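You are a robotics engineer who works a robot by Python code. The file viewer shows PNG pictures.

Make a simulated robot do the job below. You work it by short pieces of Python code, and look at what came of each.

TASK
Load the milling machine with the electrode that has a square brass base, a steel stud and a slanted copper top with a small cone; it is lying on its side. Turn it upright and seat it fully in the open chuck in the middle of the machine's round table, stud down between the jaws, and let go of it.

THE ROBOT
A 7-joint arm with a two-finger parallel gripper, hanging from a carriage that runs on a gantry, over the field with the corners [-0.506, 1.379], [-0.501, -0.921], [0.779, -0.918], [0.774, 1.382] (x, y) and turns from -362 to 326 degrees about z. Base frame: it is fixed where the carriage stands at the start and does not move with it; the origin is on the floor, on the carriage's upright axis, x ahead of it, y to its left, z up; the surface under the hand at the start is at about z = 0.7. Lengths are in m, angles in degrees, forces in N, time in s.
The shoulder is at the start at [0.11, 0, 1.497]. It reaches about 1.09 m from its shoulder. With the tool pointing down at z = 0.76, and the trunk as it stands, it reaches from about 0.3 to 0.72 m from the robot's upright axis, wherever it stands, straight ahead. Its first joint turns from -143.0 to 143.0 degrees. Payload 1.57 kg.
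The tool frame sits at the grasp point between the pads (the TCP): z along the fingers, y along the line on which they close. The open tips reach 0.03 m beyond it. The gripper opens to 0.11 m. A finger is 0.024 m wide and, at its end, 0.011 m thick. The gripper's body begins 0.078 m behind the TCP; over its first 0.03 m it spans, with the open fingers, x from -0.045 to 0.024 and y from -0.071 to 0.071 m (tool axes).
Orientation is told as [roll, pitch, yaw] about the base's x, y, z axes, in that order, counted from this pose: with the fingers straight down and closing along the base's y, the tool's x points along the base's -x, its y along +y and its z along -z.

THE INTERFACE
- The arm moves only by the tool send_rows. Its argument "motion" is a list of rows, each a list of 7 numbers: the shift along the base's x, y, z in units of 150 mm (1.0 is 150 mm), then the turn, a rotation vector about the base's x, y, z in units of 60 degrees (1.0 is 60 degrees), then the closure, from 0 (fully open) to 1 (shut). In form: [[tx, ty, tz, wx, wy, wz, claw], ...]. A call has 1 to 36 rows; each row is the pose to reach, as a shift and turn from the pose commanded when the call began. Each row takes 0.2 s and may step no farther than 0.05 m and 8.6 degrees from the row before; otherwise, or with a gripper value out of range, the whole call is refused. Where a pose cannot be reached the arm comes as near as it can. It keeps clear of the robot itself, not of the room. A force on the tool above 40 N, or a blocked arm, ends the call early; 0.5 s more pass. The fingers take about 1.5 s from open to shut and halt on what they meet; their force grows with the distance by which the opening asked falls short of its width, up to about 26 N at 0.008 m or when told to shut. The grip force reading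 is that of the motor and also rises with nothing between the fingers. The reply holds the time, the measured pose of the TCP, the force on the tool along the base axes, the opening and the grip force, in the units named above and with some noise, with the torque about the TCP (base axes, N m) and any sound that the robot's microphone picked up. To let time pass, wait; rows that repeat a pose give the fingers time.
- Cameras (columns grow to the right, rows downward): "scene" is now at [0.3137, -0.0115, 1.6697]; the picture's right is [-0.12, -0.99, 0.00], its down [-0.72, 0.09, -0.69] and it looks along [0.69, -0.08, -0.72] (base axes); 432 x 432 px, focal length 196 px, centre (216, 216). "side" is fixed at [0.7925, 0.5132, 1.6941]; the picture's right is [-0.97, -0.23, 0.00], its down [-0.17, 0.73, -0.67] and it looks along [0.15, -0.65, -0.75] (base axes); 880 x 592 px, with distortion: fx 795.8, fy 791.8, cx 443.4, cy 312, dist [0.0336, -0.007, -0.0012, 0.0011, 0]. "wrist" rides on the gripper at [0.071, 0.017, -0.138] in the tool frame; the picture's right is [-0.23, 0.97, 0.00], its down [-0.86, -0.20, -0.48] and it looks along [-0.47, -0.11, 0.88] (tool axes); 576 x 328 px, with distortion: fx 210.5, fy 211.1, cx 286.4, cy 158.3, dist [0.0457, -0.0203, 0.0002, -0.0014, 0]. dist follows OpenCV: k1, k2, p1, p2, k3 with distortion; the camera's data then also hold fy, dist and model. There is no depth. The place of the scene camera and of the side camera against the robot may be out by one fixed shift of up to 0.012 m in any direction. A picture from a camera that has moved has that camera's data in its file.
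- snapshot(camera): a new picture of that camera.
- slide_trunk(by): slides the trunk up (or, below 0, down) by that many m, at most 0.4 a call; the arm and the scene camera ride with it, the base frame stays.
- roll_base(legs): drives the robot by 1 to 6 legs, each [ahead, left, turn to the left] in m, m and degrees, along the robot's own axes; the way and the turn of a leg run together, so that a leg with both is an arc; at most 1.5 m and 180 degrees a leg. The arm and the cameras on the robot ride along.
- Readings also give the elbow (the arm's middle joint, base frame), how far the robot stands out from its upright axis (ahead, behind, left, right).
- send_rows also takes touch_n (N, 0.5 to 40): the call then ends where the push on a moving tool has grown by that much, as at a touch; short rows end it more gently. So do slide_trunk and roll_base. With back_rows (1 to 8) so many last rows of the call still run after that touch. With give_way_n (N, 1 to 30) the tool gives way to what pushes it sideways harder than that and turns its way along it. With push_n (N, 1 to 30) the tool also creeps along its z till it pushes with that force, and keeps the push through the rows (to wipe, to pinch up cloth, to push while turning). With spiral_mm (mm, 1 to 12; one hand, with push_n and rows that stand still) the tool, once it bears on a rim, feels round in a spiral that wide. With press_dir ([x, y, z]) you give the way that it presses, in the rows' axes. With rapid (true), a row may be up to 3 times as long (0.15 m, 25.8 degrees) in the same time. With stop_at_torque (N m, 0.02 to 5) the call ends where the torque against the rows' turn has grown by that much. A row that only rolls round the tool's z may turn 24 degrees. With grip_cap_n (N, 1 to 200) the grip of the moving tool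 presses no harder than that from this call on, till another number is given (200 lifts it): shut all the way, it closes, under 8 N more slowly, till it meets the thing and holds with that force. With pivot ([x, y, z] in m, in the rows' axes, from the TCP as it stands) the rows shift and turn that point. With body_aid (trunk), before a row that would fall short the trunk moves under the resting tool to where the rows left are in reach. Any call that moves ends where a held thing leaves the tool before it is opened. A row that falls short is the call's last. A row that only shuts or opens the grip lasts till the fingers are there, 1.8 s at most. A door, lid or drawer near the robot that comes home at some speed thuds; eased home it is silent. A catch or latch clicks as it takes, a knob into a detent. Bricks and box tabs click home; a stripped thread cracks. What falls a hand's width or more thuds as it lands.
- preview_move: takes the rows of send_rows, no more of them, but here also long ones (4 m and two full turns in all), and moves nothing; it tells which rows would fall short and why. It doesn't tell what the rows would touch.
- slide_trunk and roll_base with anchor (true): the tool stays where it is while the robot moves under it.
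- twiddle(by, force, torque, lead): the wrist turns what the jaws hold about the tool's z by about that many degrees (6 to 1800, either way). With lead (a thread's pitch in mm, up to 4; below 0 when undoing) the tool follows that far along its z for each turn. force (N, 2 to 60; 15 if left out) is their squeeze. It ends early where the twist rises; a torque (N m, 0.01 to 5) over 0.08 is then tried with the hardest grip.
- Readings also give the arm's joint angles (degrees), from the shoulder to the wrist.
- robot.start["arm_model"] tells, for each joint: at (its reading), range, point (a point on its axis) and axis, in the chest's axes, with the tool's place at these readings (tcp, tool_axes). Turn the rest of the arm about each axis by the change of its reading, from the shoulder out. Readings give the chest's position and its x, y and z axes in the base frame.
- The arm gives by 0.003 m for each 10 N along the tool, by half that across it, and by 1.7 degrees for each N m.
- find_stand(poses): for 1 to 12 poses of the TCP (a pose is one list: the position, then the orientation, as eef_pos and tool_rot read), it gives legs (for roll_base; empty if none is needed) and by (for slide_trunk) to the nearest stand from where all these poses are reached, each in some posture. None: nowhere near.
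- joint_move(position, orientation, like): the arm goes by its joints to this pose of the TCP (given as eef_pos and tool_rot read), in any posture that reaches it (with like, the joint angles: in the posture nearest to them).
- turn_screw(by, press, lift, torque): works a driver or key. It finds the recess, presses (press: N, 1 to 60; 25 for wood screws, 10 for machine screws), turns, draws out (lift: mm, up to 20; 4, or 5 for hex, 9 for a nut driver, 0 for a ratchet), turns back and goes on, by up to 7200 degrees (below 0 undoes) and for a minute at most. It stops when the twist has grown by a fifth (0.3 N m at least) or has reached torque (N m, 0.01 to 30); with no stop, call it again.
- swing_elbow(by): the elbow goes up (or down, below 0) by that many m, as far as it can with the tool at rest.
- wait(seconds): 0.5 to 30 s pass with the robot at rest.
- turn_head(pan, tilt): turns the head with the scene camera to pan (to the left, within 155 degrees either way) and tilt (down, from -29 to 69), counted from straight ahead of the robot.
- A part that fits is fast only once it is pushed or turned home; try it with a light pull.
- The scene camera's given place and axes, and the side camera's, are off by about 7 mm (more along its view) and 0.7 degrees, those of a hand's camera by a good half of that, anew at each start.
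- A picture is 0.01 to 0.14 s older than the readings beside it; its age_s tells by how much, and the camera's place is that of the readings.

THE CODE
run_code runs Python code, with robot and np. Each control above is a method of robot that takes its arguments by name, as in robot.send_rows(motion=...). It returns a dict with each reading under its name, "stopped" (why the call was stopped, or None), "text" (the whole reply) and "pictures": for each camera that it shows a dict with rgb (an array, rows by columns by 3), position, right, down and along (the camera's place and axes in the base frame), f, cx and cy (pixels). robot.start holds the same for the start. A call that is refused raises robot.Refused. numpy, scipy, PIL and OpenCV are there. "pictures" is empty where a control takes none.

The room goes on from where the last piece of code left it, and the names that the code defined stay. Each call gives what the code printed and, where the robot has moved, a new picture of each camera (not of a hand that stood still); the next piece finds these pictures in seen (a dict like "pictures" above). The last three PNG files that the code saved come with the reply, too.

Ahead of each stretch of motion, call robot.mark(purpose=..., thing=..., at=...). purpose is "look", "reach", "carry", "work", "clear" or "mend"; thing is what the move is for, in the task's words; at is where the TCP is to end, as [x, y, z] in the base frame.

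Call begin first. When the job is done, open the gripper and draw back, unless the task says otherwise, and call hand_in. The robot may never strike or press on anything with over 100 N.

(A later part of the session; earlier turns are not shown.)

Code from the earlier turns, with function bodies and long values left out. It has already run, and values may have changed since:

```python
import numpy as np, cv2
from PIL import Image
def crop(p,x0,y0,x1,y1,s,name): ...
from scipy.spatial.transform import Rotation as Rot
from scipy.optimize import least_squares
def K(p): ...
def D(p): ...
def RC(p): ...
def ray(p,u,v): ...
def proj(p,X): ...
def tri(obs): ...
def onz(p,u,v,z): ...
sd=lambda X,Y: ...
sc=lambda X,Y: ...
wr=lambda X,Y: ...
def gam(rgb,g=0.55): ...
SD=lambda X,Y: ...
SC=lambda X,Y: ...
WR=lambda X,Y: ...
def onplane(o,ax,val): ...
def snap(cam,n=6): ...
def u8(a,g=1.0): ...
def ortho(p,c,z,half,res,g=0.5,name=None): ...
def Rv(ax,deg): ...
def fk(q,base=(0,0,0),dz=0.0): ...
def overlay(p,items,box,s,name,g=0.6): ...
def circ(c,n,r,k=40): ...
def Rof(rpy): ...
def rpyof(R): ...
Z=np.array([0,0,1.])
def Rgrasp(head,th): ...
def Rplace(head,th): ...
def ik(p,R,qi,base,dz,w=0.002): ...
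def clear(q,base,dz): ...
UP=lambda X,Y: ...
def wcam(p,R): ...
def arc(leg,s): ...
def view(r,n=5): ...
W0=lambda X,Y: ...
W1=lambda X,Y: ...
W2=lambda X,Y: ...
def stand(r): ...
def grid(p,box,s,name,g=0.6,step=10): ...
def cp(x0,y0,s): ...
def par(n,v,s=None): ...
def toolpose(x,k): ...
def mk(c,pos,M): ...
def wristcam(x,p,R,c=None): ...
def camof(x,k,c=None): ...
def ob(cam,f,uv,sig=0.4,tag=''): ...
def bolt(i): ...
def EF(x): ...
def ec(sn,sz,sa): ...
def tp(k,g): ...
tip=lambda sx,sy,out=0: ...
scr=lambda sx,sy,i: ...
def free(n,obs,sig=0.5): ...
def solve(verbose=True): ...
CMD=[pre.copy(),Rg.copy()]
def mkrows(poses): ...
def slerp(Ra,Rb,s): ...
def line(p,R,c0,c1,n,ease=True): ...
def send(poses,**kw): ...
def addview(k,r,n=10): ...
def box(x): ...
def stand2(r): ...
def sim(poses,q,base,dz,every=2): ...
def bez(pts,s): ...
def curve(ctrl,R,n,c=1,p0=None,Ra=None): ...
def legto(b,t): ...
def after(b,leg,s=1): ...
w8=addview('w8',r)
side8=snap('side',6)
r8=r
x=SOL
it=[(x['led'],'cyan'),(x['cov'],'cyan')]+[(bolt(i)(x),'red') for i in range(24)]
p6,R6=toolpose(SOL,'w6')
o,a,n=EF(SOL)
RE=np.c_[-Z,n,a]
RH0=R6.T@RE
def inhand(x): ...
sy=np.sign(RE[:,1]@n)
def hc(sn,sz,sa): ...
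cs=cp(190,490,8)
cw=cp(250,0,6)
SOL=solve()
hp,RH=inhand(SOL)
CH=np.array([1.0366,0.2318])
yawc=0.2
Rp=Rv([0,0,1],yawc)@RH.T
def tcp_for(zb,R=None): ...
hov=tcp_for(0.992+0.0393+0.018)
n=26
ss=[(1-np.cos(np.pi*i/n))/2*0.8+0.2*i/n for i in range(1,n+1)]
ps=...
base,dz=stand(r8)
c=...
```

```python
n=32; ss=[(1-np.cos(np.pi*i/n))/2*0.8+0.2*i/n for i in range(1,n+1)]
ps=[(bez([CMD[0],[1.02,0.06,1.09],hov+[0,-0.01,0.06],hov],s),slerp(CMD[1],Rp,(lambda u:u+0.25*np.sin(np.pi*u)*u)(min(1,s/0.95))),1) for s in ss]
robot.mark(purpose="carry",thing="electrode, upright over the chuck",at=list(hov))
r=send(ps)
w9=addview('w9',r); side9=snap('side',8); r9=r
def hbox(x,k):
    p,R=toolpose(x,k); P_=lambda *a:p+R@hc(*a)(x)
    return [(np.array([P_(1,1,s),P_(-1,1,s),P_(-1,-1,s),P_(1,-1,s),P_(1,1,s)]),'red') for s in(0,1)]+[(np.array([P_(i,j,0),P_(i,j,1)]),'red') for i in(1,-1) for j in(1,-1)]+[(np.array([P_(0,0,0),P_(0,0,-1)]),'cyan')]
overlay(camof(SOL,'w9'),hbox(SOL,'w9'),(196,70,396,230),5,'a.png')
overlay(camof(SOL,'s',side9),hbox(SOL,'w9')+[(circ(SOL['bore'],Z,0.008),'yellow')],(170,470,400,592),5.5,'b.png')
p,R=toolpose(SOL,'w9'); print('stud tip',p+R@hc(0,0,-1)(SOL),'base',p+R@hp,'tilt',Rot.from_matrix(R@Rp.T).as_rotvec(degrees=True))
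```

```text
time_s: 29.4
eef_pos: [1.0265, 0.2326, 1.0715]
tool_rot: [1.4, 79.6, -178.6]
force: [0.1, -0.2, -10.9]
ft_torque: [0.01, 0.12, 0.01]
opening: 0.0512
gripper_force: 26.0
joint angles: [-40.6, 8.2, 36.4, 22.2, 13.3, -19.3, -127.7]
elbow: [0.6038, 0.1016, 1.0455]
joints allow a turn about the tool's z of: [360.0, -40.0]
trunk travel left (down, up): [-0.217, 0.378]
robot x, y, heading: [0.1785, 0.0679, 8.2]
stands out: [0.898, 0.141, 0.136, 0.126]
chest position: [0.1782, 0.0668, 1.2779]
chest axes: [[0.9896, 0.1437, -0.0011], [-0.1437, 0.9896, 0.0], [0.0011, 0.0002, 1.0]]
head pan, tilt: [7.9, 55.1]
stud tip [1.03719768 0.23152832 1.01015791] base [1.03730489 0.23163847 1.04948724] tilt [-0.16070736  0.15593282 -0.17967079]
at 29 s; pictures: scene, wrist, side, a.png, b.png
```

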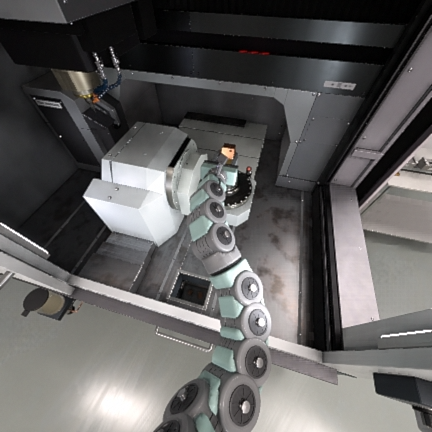

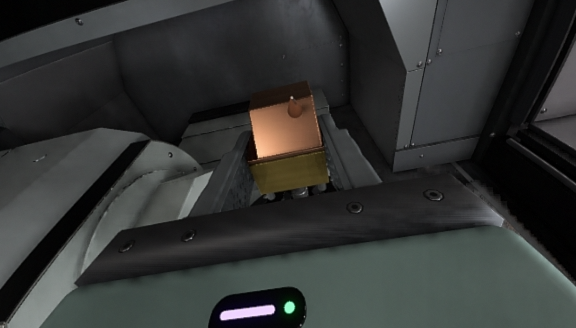

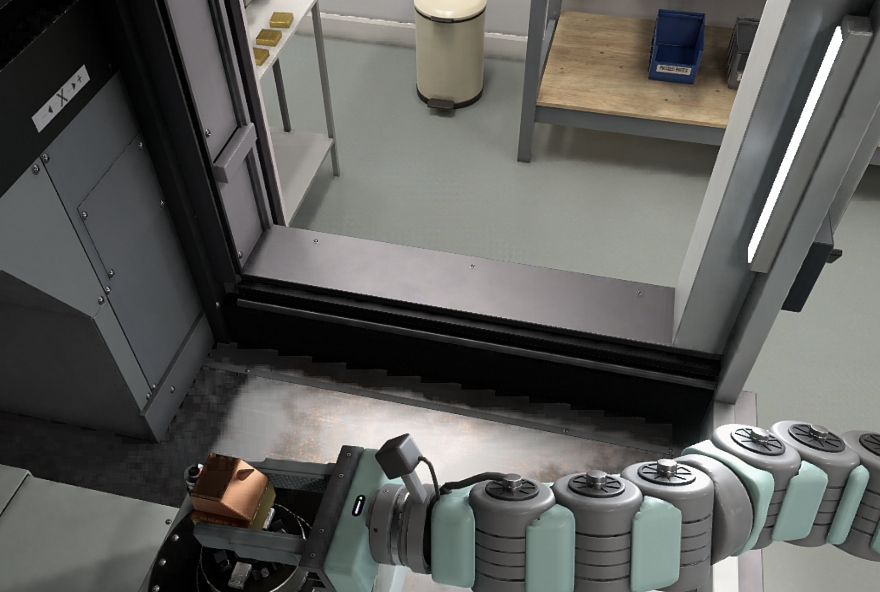

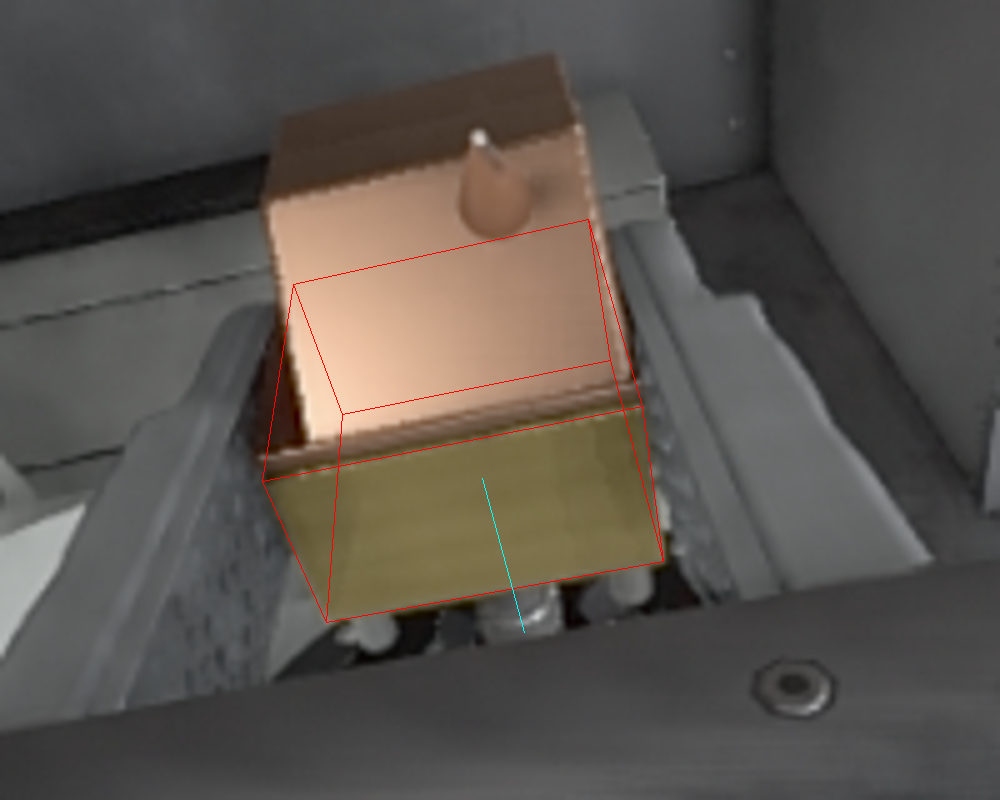

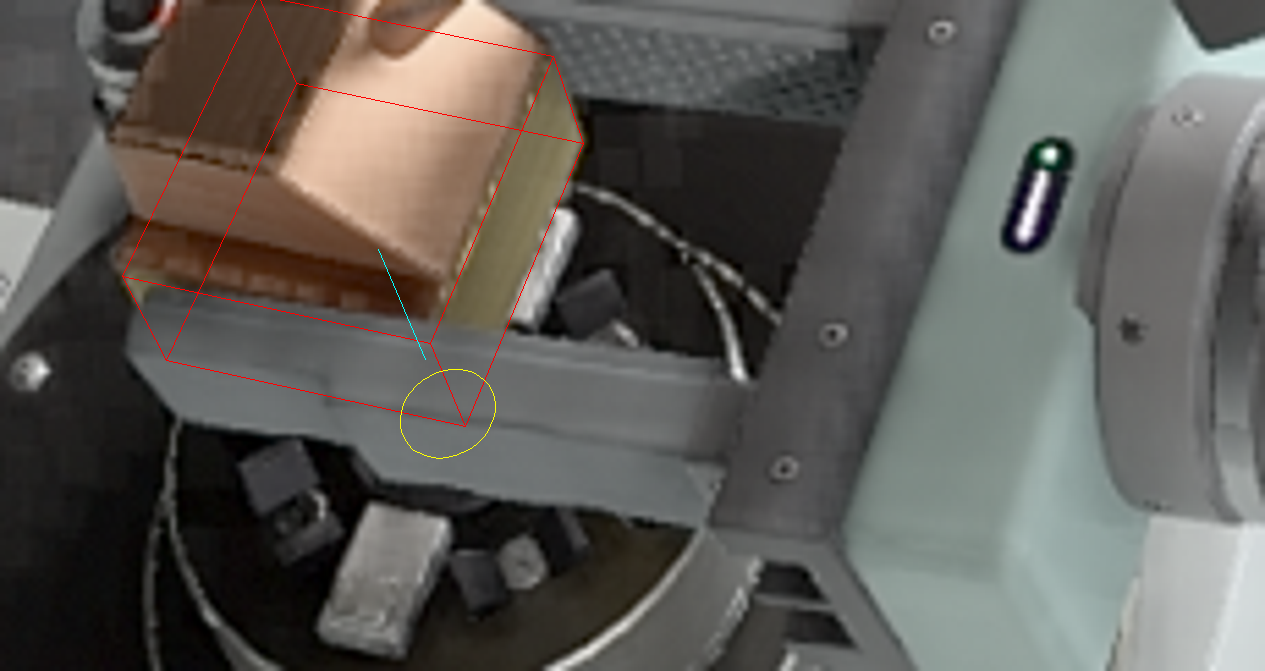

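```python
c=cp(170,470,5.5)
for g,q in[(scr(1,-1,0),(785,467)),(scr(1,-1,1),(833,334)),(scr(1,1,1),(940,31))]: ob('s',tp('w9',g),c(*q),0.4,'h9')
ob('s',tp('w9',hc(1,1,0)),c(583,143),0.7,'hand9')
SOL=solve(False); hp,RH=inhand(SOL)
CH=(SOL['tab'][:2]*2+SOL['bore'][:2])/3
p,R=toolpose(SOL,'w9'); Rp=Rv([0,0,1],yawc)@RH.T
print(CH,SOL['tw9'],'stud tip',p+R@hc(0,0,-1)(SOL),'base',p+R@hp,'tilt',Rot.from_matrix(R@Rp.T).as_rotvec(degrees=True))
want=tcp_for((p+R@hp)[2]); dxy=np.r_[(want-p)[:2],0]; dR=Rp@R.T; print(dxy)
Rn=dR@CMD[1]; p0=CMD[0].copy()
steps=[0.002,0.004,0.004,0.003,0.002]+[0.0015]*7+[0.002]+[0.003]*6+[0.002,0.0015]+[0.001]*13
zs=np.cumsum(steps); print(len(zs),zs[-1])
ps=[(p0+dxy*min(1,(i+1)/3)-Z*z,slerp(CMD[1],Rn,min(1,(i+1)/3)),1) for i,z in enumerate(zs)]
robot.mark(purpose="carry",thing="electrode, stud down into the chuck",at=list(tcp_for(0.995)))
r=send(ps,touch_n=6)
w10=addview('w10',r); side10=snap('side',8); r10=r
p,R=toolpose(SOL,'w10'); print('stud tip',p+R@hc(0,0,-1)(SOL),'base',p+R@hp,'tilt',Rot.from_matrix(R@Rp.T).as_rotvec(degrees=True))
overlay(camof(SOL,'w10'),hbox(SOL,'w10'),(196,70,396,230),5,'a.png')
overlay(camof(SOL,'s',side10),hbox(SOL,'w10'),(170,470,400,592),5.5,'b.png')
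```

```text
[1.03658898 0.23188481] [ 7.68881778e-05 -1.80994935e-04  6.49092489e-05] stud tip [1.03741045 0.2313879  1.01015357] base [1.0375309  0.23148567 1.0494941 ] tilt [-0.14269596  0.17518649 -0.19192083]
[-0.00101171  0.00030649  0.        ]
34 0.062000000000000034
time_s: 36.0
eef_pos: [1.0261, 0.2312, 1.0179]
tool_rot: [-0.1, 79.8, -179.7]
force: [-1.1, -0.9, -6.1]
ft_torque: [-0.07, 0.06, -0.05]
opening: 0.0512
gripper_force: 26.2
joint angles: [-42.5, 6.6, 34.5, 21.0, 5.7, -17.3, -121.7]
elbow: [0.5936, 0.0998, 1.0131]
joints allow a turn about the tool's z of: [360.0, -50.0]
trunk travel left (down, up): [-0.217, 0.378]
robot x, y, heading: [0.1785, 0.0679, 8.2]
stands out: [0.897, 0.141, 0.135, 0.126]
chest position: [0.1785, 0.0668, 1.2779]
chest axes: [[0.9896, 0.1437, -0.0007], [-0.1437, 0.9896, -0.0001], [0.0007, 0.0002, 1.0]]
head pan, tilt: [7.9, 55.1]
stopped in row 31: the force on the tool changed by as much as was asked; the commanded pose now lies on the row's line, as far along as the tool got
stud tip [1.03699208 0.23170281 0.9565955 ] base [1.03687718 0.23166783 0.99593616] tilt [ 0.05086672 -0.16737517  0.05868043]
at 36 s; pictures: scene, wrist, side, a.png, b.png
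```

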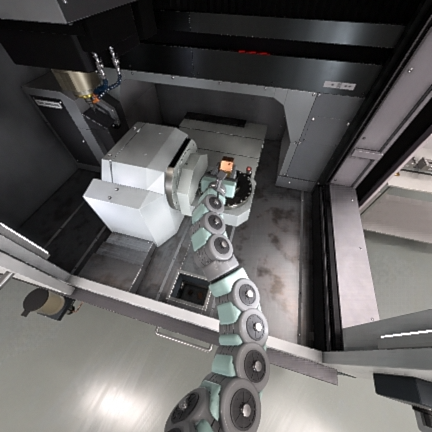

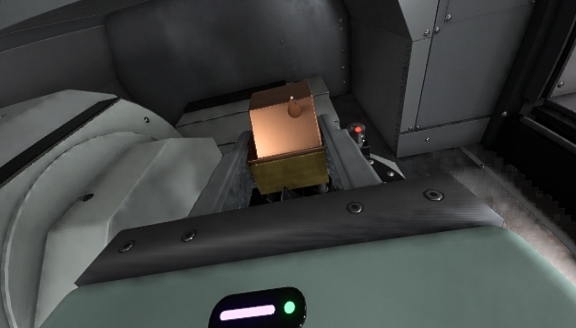

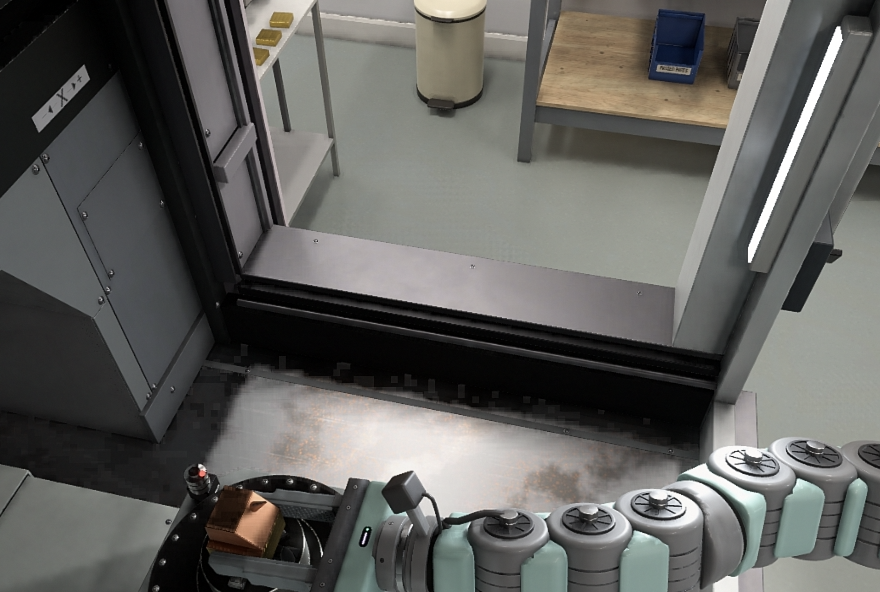

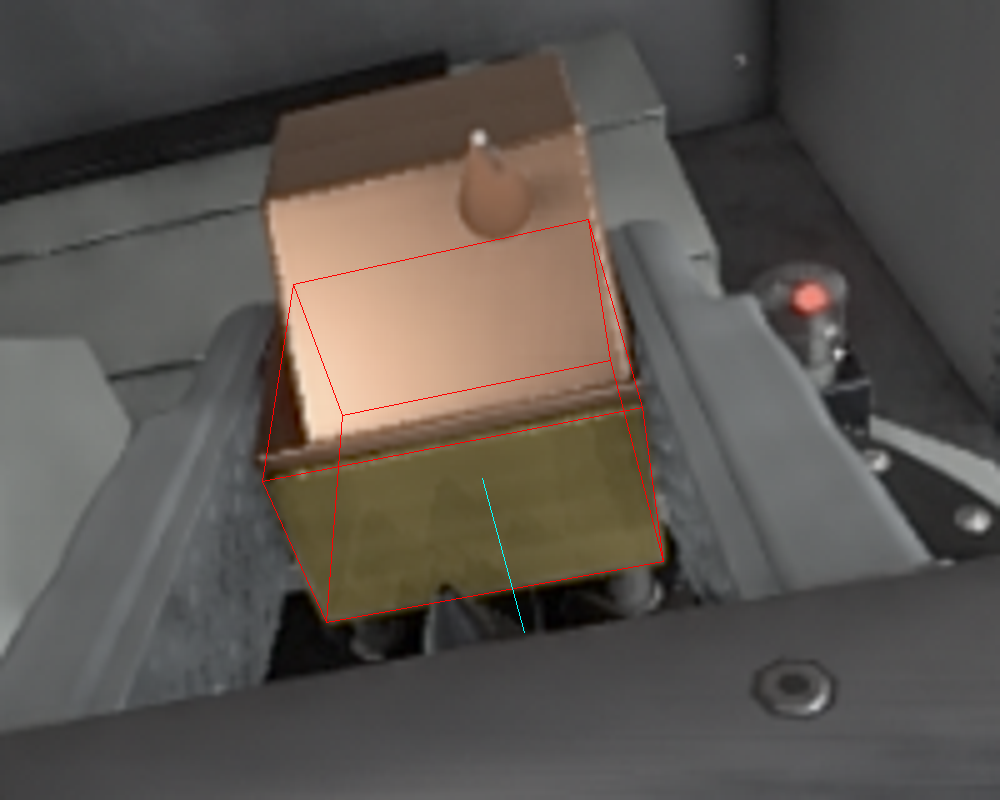

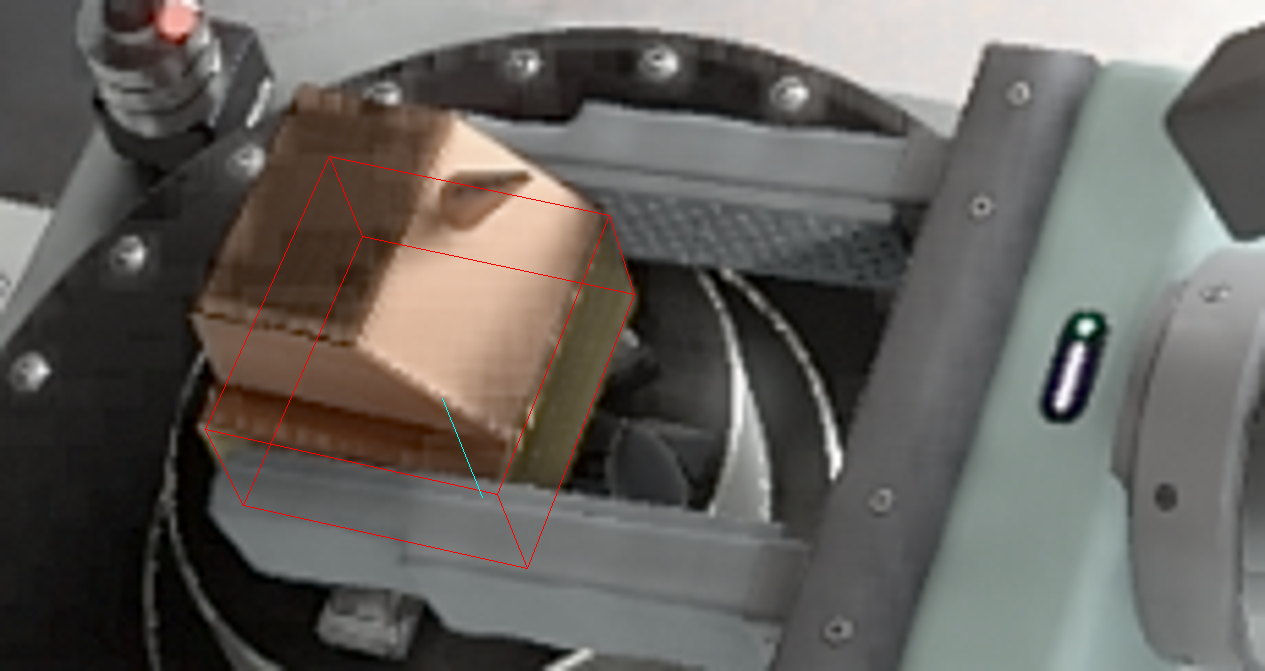

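```python
CMD[1]=Rn.copy()
robot.mark(purpose="work",thing="electrode, pressed home in the chuck",at=list(CMD[0]-Z*0.001))
p0=CMD[0].copy()
r=send([(p0-Z*0.0005*(i+1),CMD[1],1) for i in range(7)],touch_n=18)
w11=addview('w11',r); side11=snap('side',8); r11=r
p,R=toolpose(SOL,'w11'); print('base',p+R@hp,'tilt',Rot.from_matrix(R@Rp.T).as_rotvec(degrees=True))
print(w10['position'],w11['position'])
box_=(235,160,345,210)
im=Image.new('RGB',(1100,1000))
for i,w in enumerate((w10,w11)): im.paste(Image.fromarray(u8(w['rgb'],0.5)).crop(box_).resize((1100,500),Image.BICUBIC),(0,500*i))
im.save('a.png')
def shift(a,b,bx):
    f=lambda p:cv2.cvtColor(p['rgb'][bx[1]:bx[3],bx[0]:bx[2]].astype(np.float32),cv2.COLOR_RGB2GRAY)
    M=np.eye(2,3,dtype=np.float32); return cv2.findTransformECC(f(a),f(b),M,cv2.MOTION_TRANSLATION,(3,100,1e-6),None,3)[1][:,2].round(2)
print('side shift of copper',shift(side10,side11,(215,495,262,548)),'of hand',shift(side10,side11,(335,490,385,560)),'wrist shift of copper',shift(w10,w11,(256,90,310,165)))
```

```text
time_s: 37.6
eef_pos: [1.0262, 0.231, 1.0179]
tool_rot: [-0.1, 79.9, -179.7]
force: [-2.7, 1.8, 1.1]
ft_torque: [0.19, 0.16, 0.09]
opening: 0.0512
gripper_force: 26.2
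joint angles: [-42.5, 6.5, 34.5, 21.0, 5.6, -17.3, -121.6]
elbow: [0.5928, 0.097, 1.0127]
joints allow a turn about the tool's z of: [360.0, -50.0]
trunk travel left (down, up): [-0.217, 0.378]
robot x, y, heading: [0.1785, 0.0679, 8.2]
stands out: [0.897, 0.14, 0.135, 0.126]
chest position: [0.1781, 0.068, 1.2796]
chest axes: [[0.9896, 0.1438, -0.0003], [-0.1438, 0.9896, 0.0002], [0.0003, -0.0002, 1.0]]
head pan, tilt: [7.9, 55.1]
base [1.03703863 0.23147625 0.99590361] tilt [ 0.05001164 -0.26136394  0.0646984 ]
[0.9017 0.2152 1.1134] [0.9017 0.215  1.1131]
side shift of copper [-0.11 -0.22] of hand [-0.04 -0.2 ] wrist shift of copper [-0.01 -0.02]
at 38 s; pictures: scene, wrist, side, a.png
```

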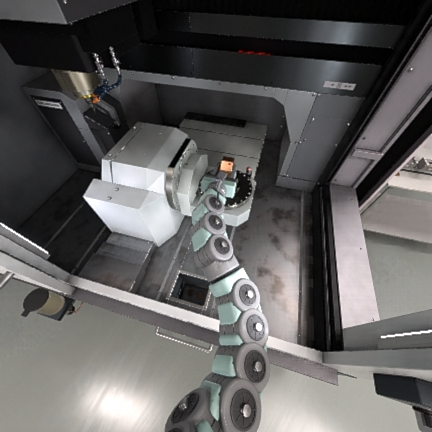

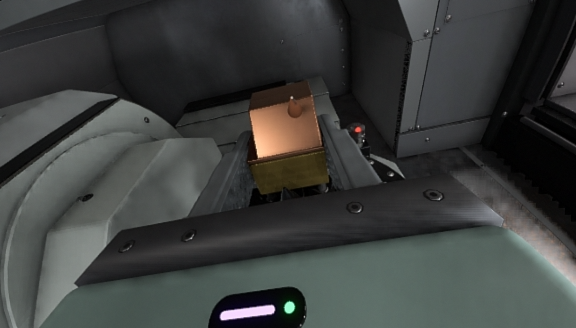

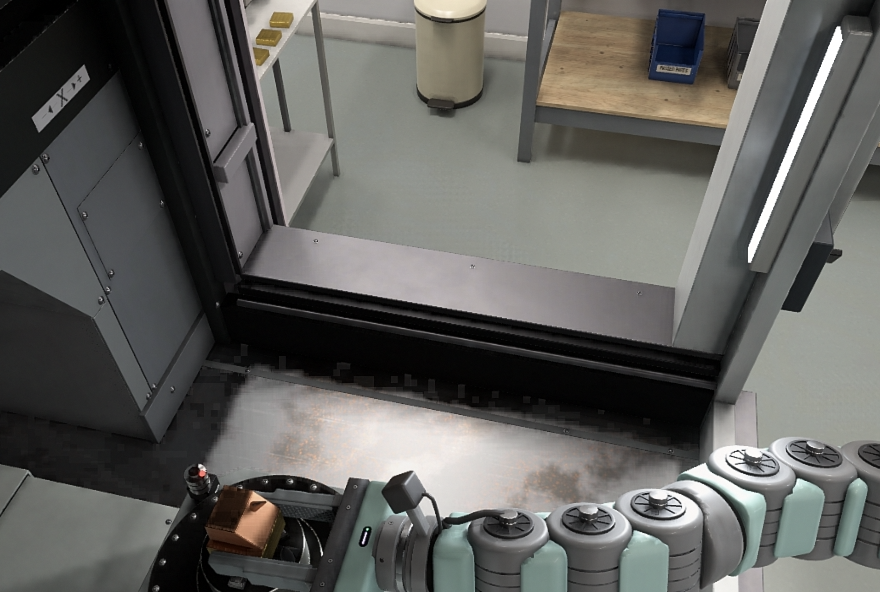

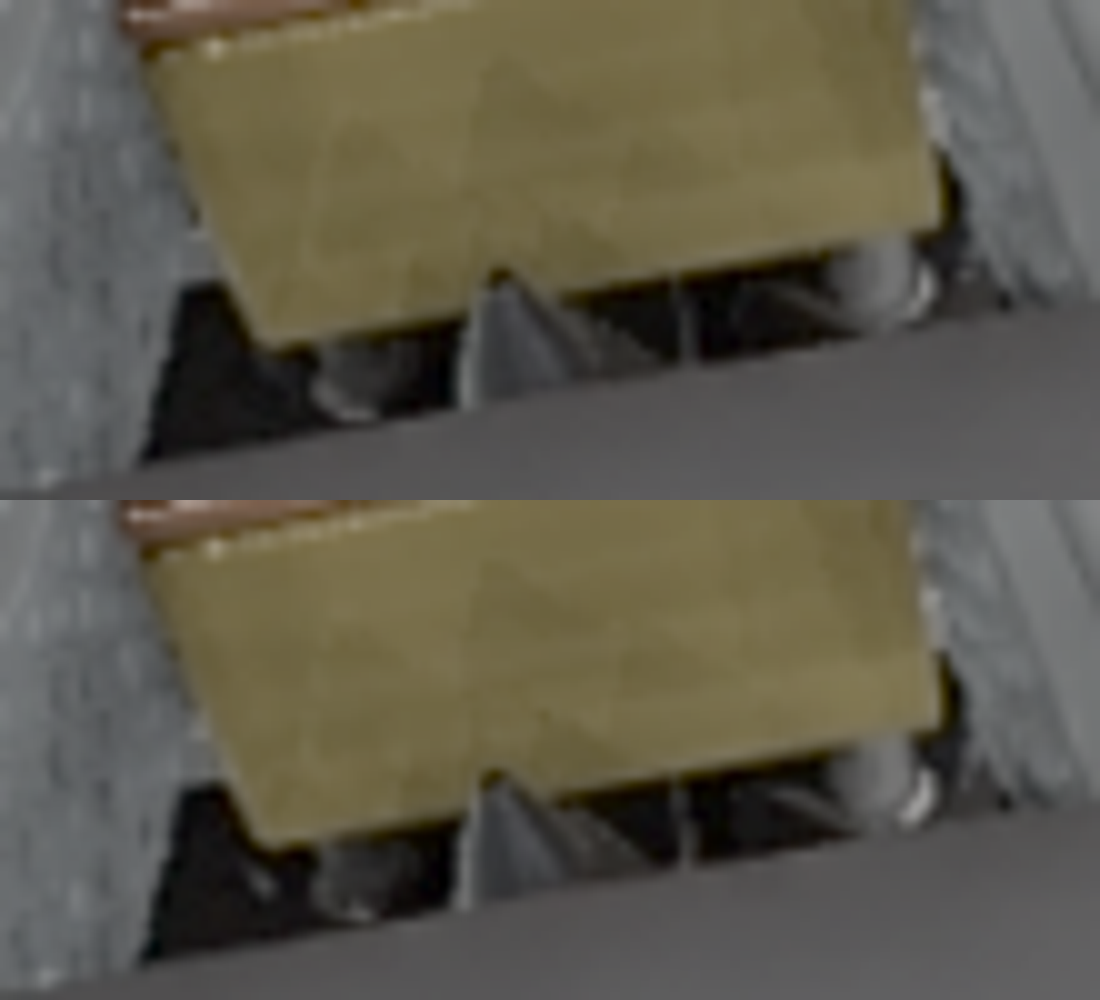

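```python
c=cp(330,290,7.5); cam=camof(SOL,'s'); p,R=toolpose(SOL,'w8'); hp,RH=inhand(SOL)
def elpt(v): return p+R@(hp+RH@np.array(v))
obs=[((-1,sy),(641,697)),((-1,-sy),(357,686)),((1,sy),(655,838)),((1,-sy),(372,825))]
s=least_squares(lambda x:np.concatenate([proj(cam,elpt([i*x[0],j*x[0],-x[1]]))[0]-c(*q) for (i,j),q in obs]),[0.02,0.009]); print('feet offset, length',s.x.round(4),s.fun.round(1))
obs=[((-1,sy),(612,677)),((-1,-sy),(395,669)),((1,sy),(622,803)),((1,-sy),(408,795))]
s=least_squares(lambda x:np.concatenate([proj(cam,elpt([i*x[0],j*x[0],-x[1]]))[0]-c(*q) for (i,j),q in obs]),[0.015,0.003]); print('plate half, thick',s.x.round(4),s.fun.round(1))
print('bore rim',SOL['bore'],'seats',SOL['seat'],SOL['seat2'],'jaw',SOL['jawRin'],SOL['jawLin'])
# where the bright seat rims appear now, next to the feet
c=cp(235,160,10)
for nm,q in(('left',(355,895-500)),('right',(895,797-500))):
    o_,d_=ray(camof(SOL,'w11'),*c(*q)); t=(SOL['seat'][0]-o_[0])/d_[0]; print(nm,(o_+t*d_).round(4))
```

```text
feet offset, length [0.0199 0.0093] [-0.2 -0.2 -0.4 -0.4 -0.4  0.3  0.6  0.3]
plate half, thick [0.0157 0.005 ] [ 0.2  0.9 -0.8  0.6  0.3 -0.6 -0.2 -0.9]
bore rim [1.03653585 0.23229492 0.99155657] seats [1.01693227 0.21117738 0.98306379] [1.05682251 0.25150417 0.98277579] jaw [1.04358736 0.21390739 0.98964678] [1.04372717 0.25013267 0.99121405]
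left [1.0169 0.2531 0.9829]
right [1.0169 0.2099 0.9834]
at 38 s; pictures: none, as the robot has not moved
```

```python
p0=CMD[0].copy(); end=np.array([0.905,0.225,1.09])
n=10; ss=[(1-np.cos(np.pi*i/n))/2 for i in range(1,n+1)]
ps=[(bez([p0,p0+[-0.05,0,0.035],end],s),CMD[1],0) for s in ss]
base,dz=stand(r11); q=sim(ps,r11['joint angles'],base,dz)
pv=robot.preview_move(motion=mkrows(ps))['text']; print(pv)
assert 'every row' in pv
robot.mark(purpose="clear",thing="electrode seated in the chuck",at=list(end))
r=send([(p0,CMD[1],0.2)])
assert r['opening']>0.075
r=send(ps)
w12=addview('w12',r); side12=snap('side',8); r12=r
def sbox(zb):
    w,t,l=SOL['ed']; Rz=Rv([0,0,1],yawc); P_=lambda i,j,s:np.r_[CH,zb]+Rz@[i*w/2,j*w/2,s*t]
    return [(np.array([P_(1,1,s),P_(-1,1,s),P_(-1,-1,s),P_(1,-1,s),P_(1,1,s)]),'red') for s in(0,1)]+[(np.array([P_(i,j,0),P_(i,j,1)]),'red') for i in(1,-1) for j in(1,-1)]
overlay(camof(SOL,'s',side12),sbox(0.9959),(170,470,340,592),7,'a.png')
overlay(camof(SOL,'w12'),sbox(0.9959),(226,110,366,220),8,'b.png')
```

```text
[1.016 0.231 1.021] [ -1.  80. 180.] [ -41.    6.   35.   22.    7.  -18. -120.] 0.0 ('trun', np.float64(0.04))
[0.989 0.23  1.039] [ -1.  80. 180.] [ -36.    6.   36.   25.   10.  -21. -119.] 0.0 ('trun', np.float64(0.04))
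[0.952 0.229 1.063] [ -1.  80. 180.] [ -27.    6.   36.   30.   13.  -24. -119.] 0.0 ('trun', np.float64(0.043))
[0.918 0.226 1.082] [ -1.  80. 180.] [ -20.    6.   36.   34.   16.  -27. -118.] 0.0 ('trun', np.float64(0.055))
[0.905 0.225 1.09 ] [ -1.  80. 180.] [ -17.    6.   36.   35.   18.  -28. -117.] 0.0 ('trun', np.float64(0.063))
every row is in reach
time_s: 40.2
eef_pos: [1.0242, 0.232, 1.017]
tool_rot: [0.2, 80.0, -179.4]
force: [-0.1, 0.6, 0.3]
mean force: [0.1, 0.01, -1.39]
ft_torque: [-0.01, 0.01, -0.03]
opening: 0.088
gripper_force: 0.0
joint angles: [-42.4, 6.4, 34.5, 21.1, 5.5, -17.4, -121.3]
elbow: [0.5947, 0.0963, 1.0098]
joints allow a turn about the tool's z of: [360.0, -50.0]
trunk travel left (down, up): [-0.217, 0.378]
robot x, y, heading: [0.1785, 0.0679, 8.2]
stands out: [0.899, 0.14, 0.135, 0.127]
chest position: [0.1785, 0.0679, 1.2795]
chest axes: [[0.9896, 0.1437, 0.0001], [-0.1437, 0.9896, 0.0], [-0.0001, 0.0, 1.0]]
head pan, tilt: [7.9, 55.1]
time_s: 42.6
eef_pos: [0.9051, 0.2246, 1.0885]
tool_rot: [0.1, 80.0, -179.5]
force: [0.2, 0.3, -0.7]
ft_torque: [-0.01, 0.0, -0.01]
opening: 0.1098
gripper_force: 0.1
joint angles: [-16.0, 5.9, 27.8, 35.2, 7.9, -28.9, -129.2]
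elbow: [0.5547, 0.0606, 1.0149]
joints allow a turn about the tool's z of: [360.0, -50.0]
trunk travel left (down, up): [-0.217, 0.378]
robot x, y, heading: [0.1785, 0.0679, 8.2]
stands out: [0.779, 0.14, 0.149, 0.174]
chest position: [0.1796, 0.0684, 1.2778]
chest axes: [[0.9896, 0.1437, 0.0], [-0.1437, 0.9896, 0.0], [0.0, 0.0, 1.0]]
head pan, tilt: [7.9, 55.1]
at 43 s; pictures: scene, wrist, side, a.png, b.png
```

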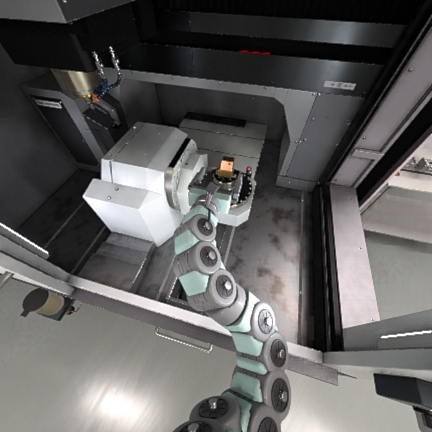

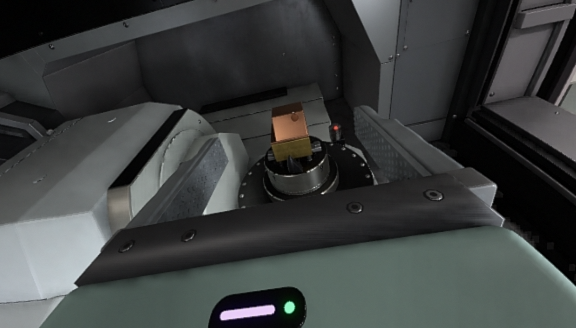

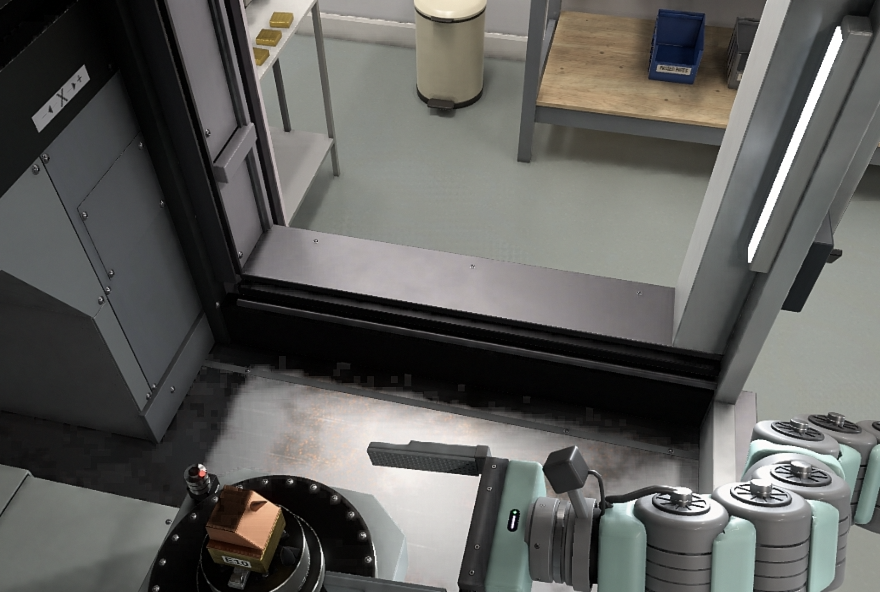

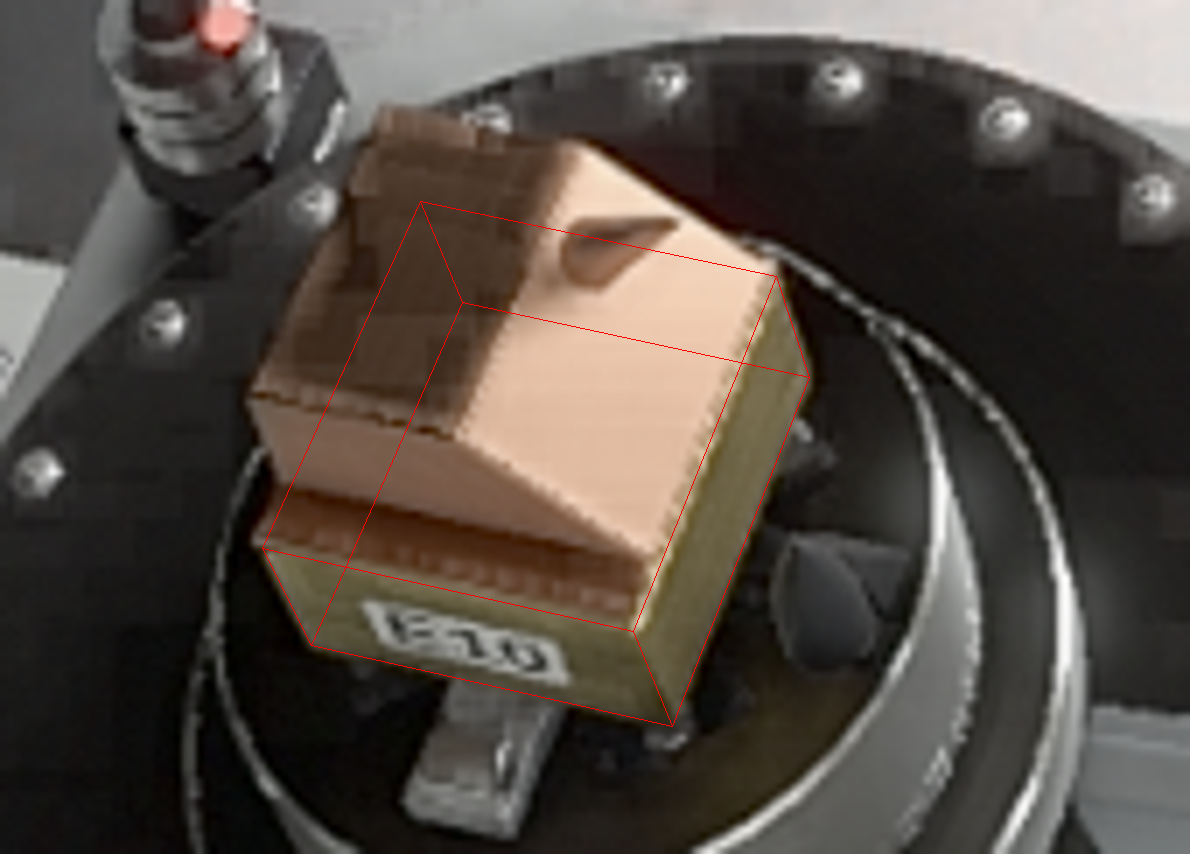

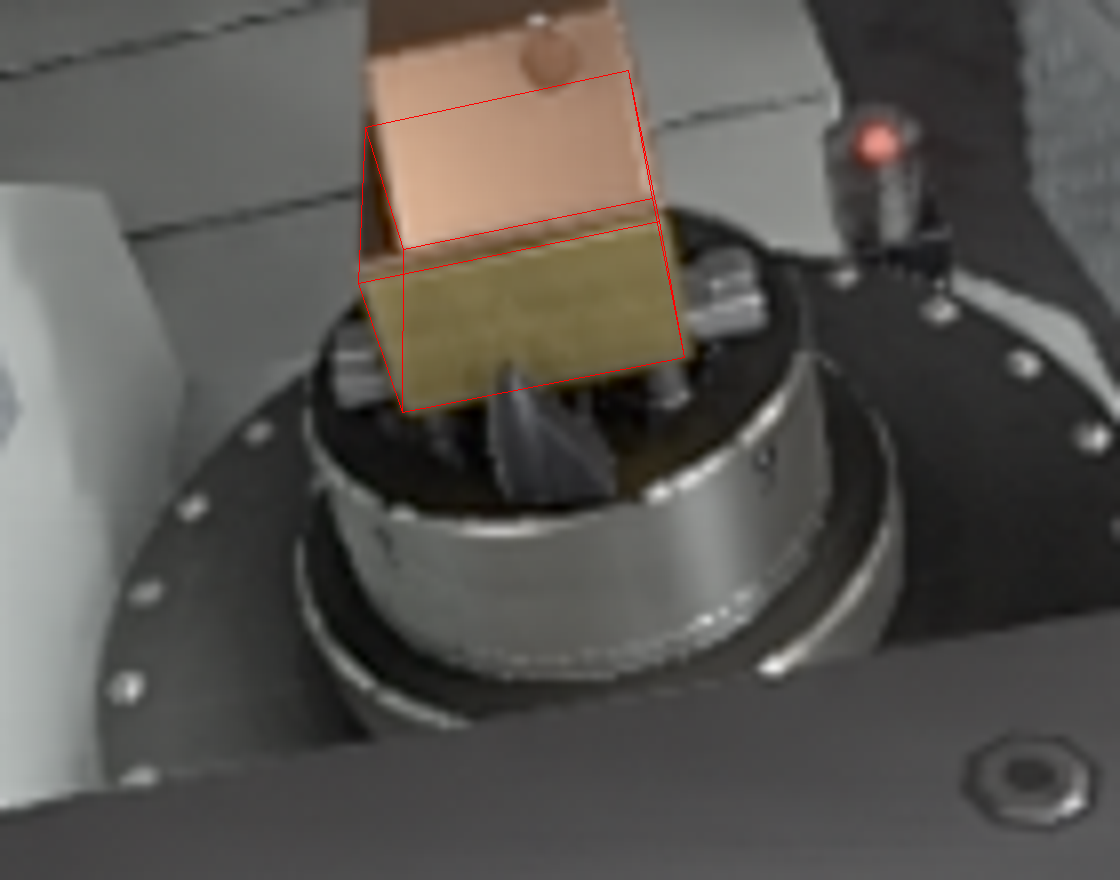

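Request:
hand_in()

```text
Handed in.
```

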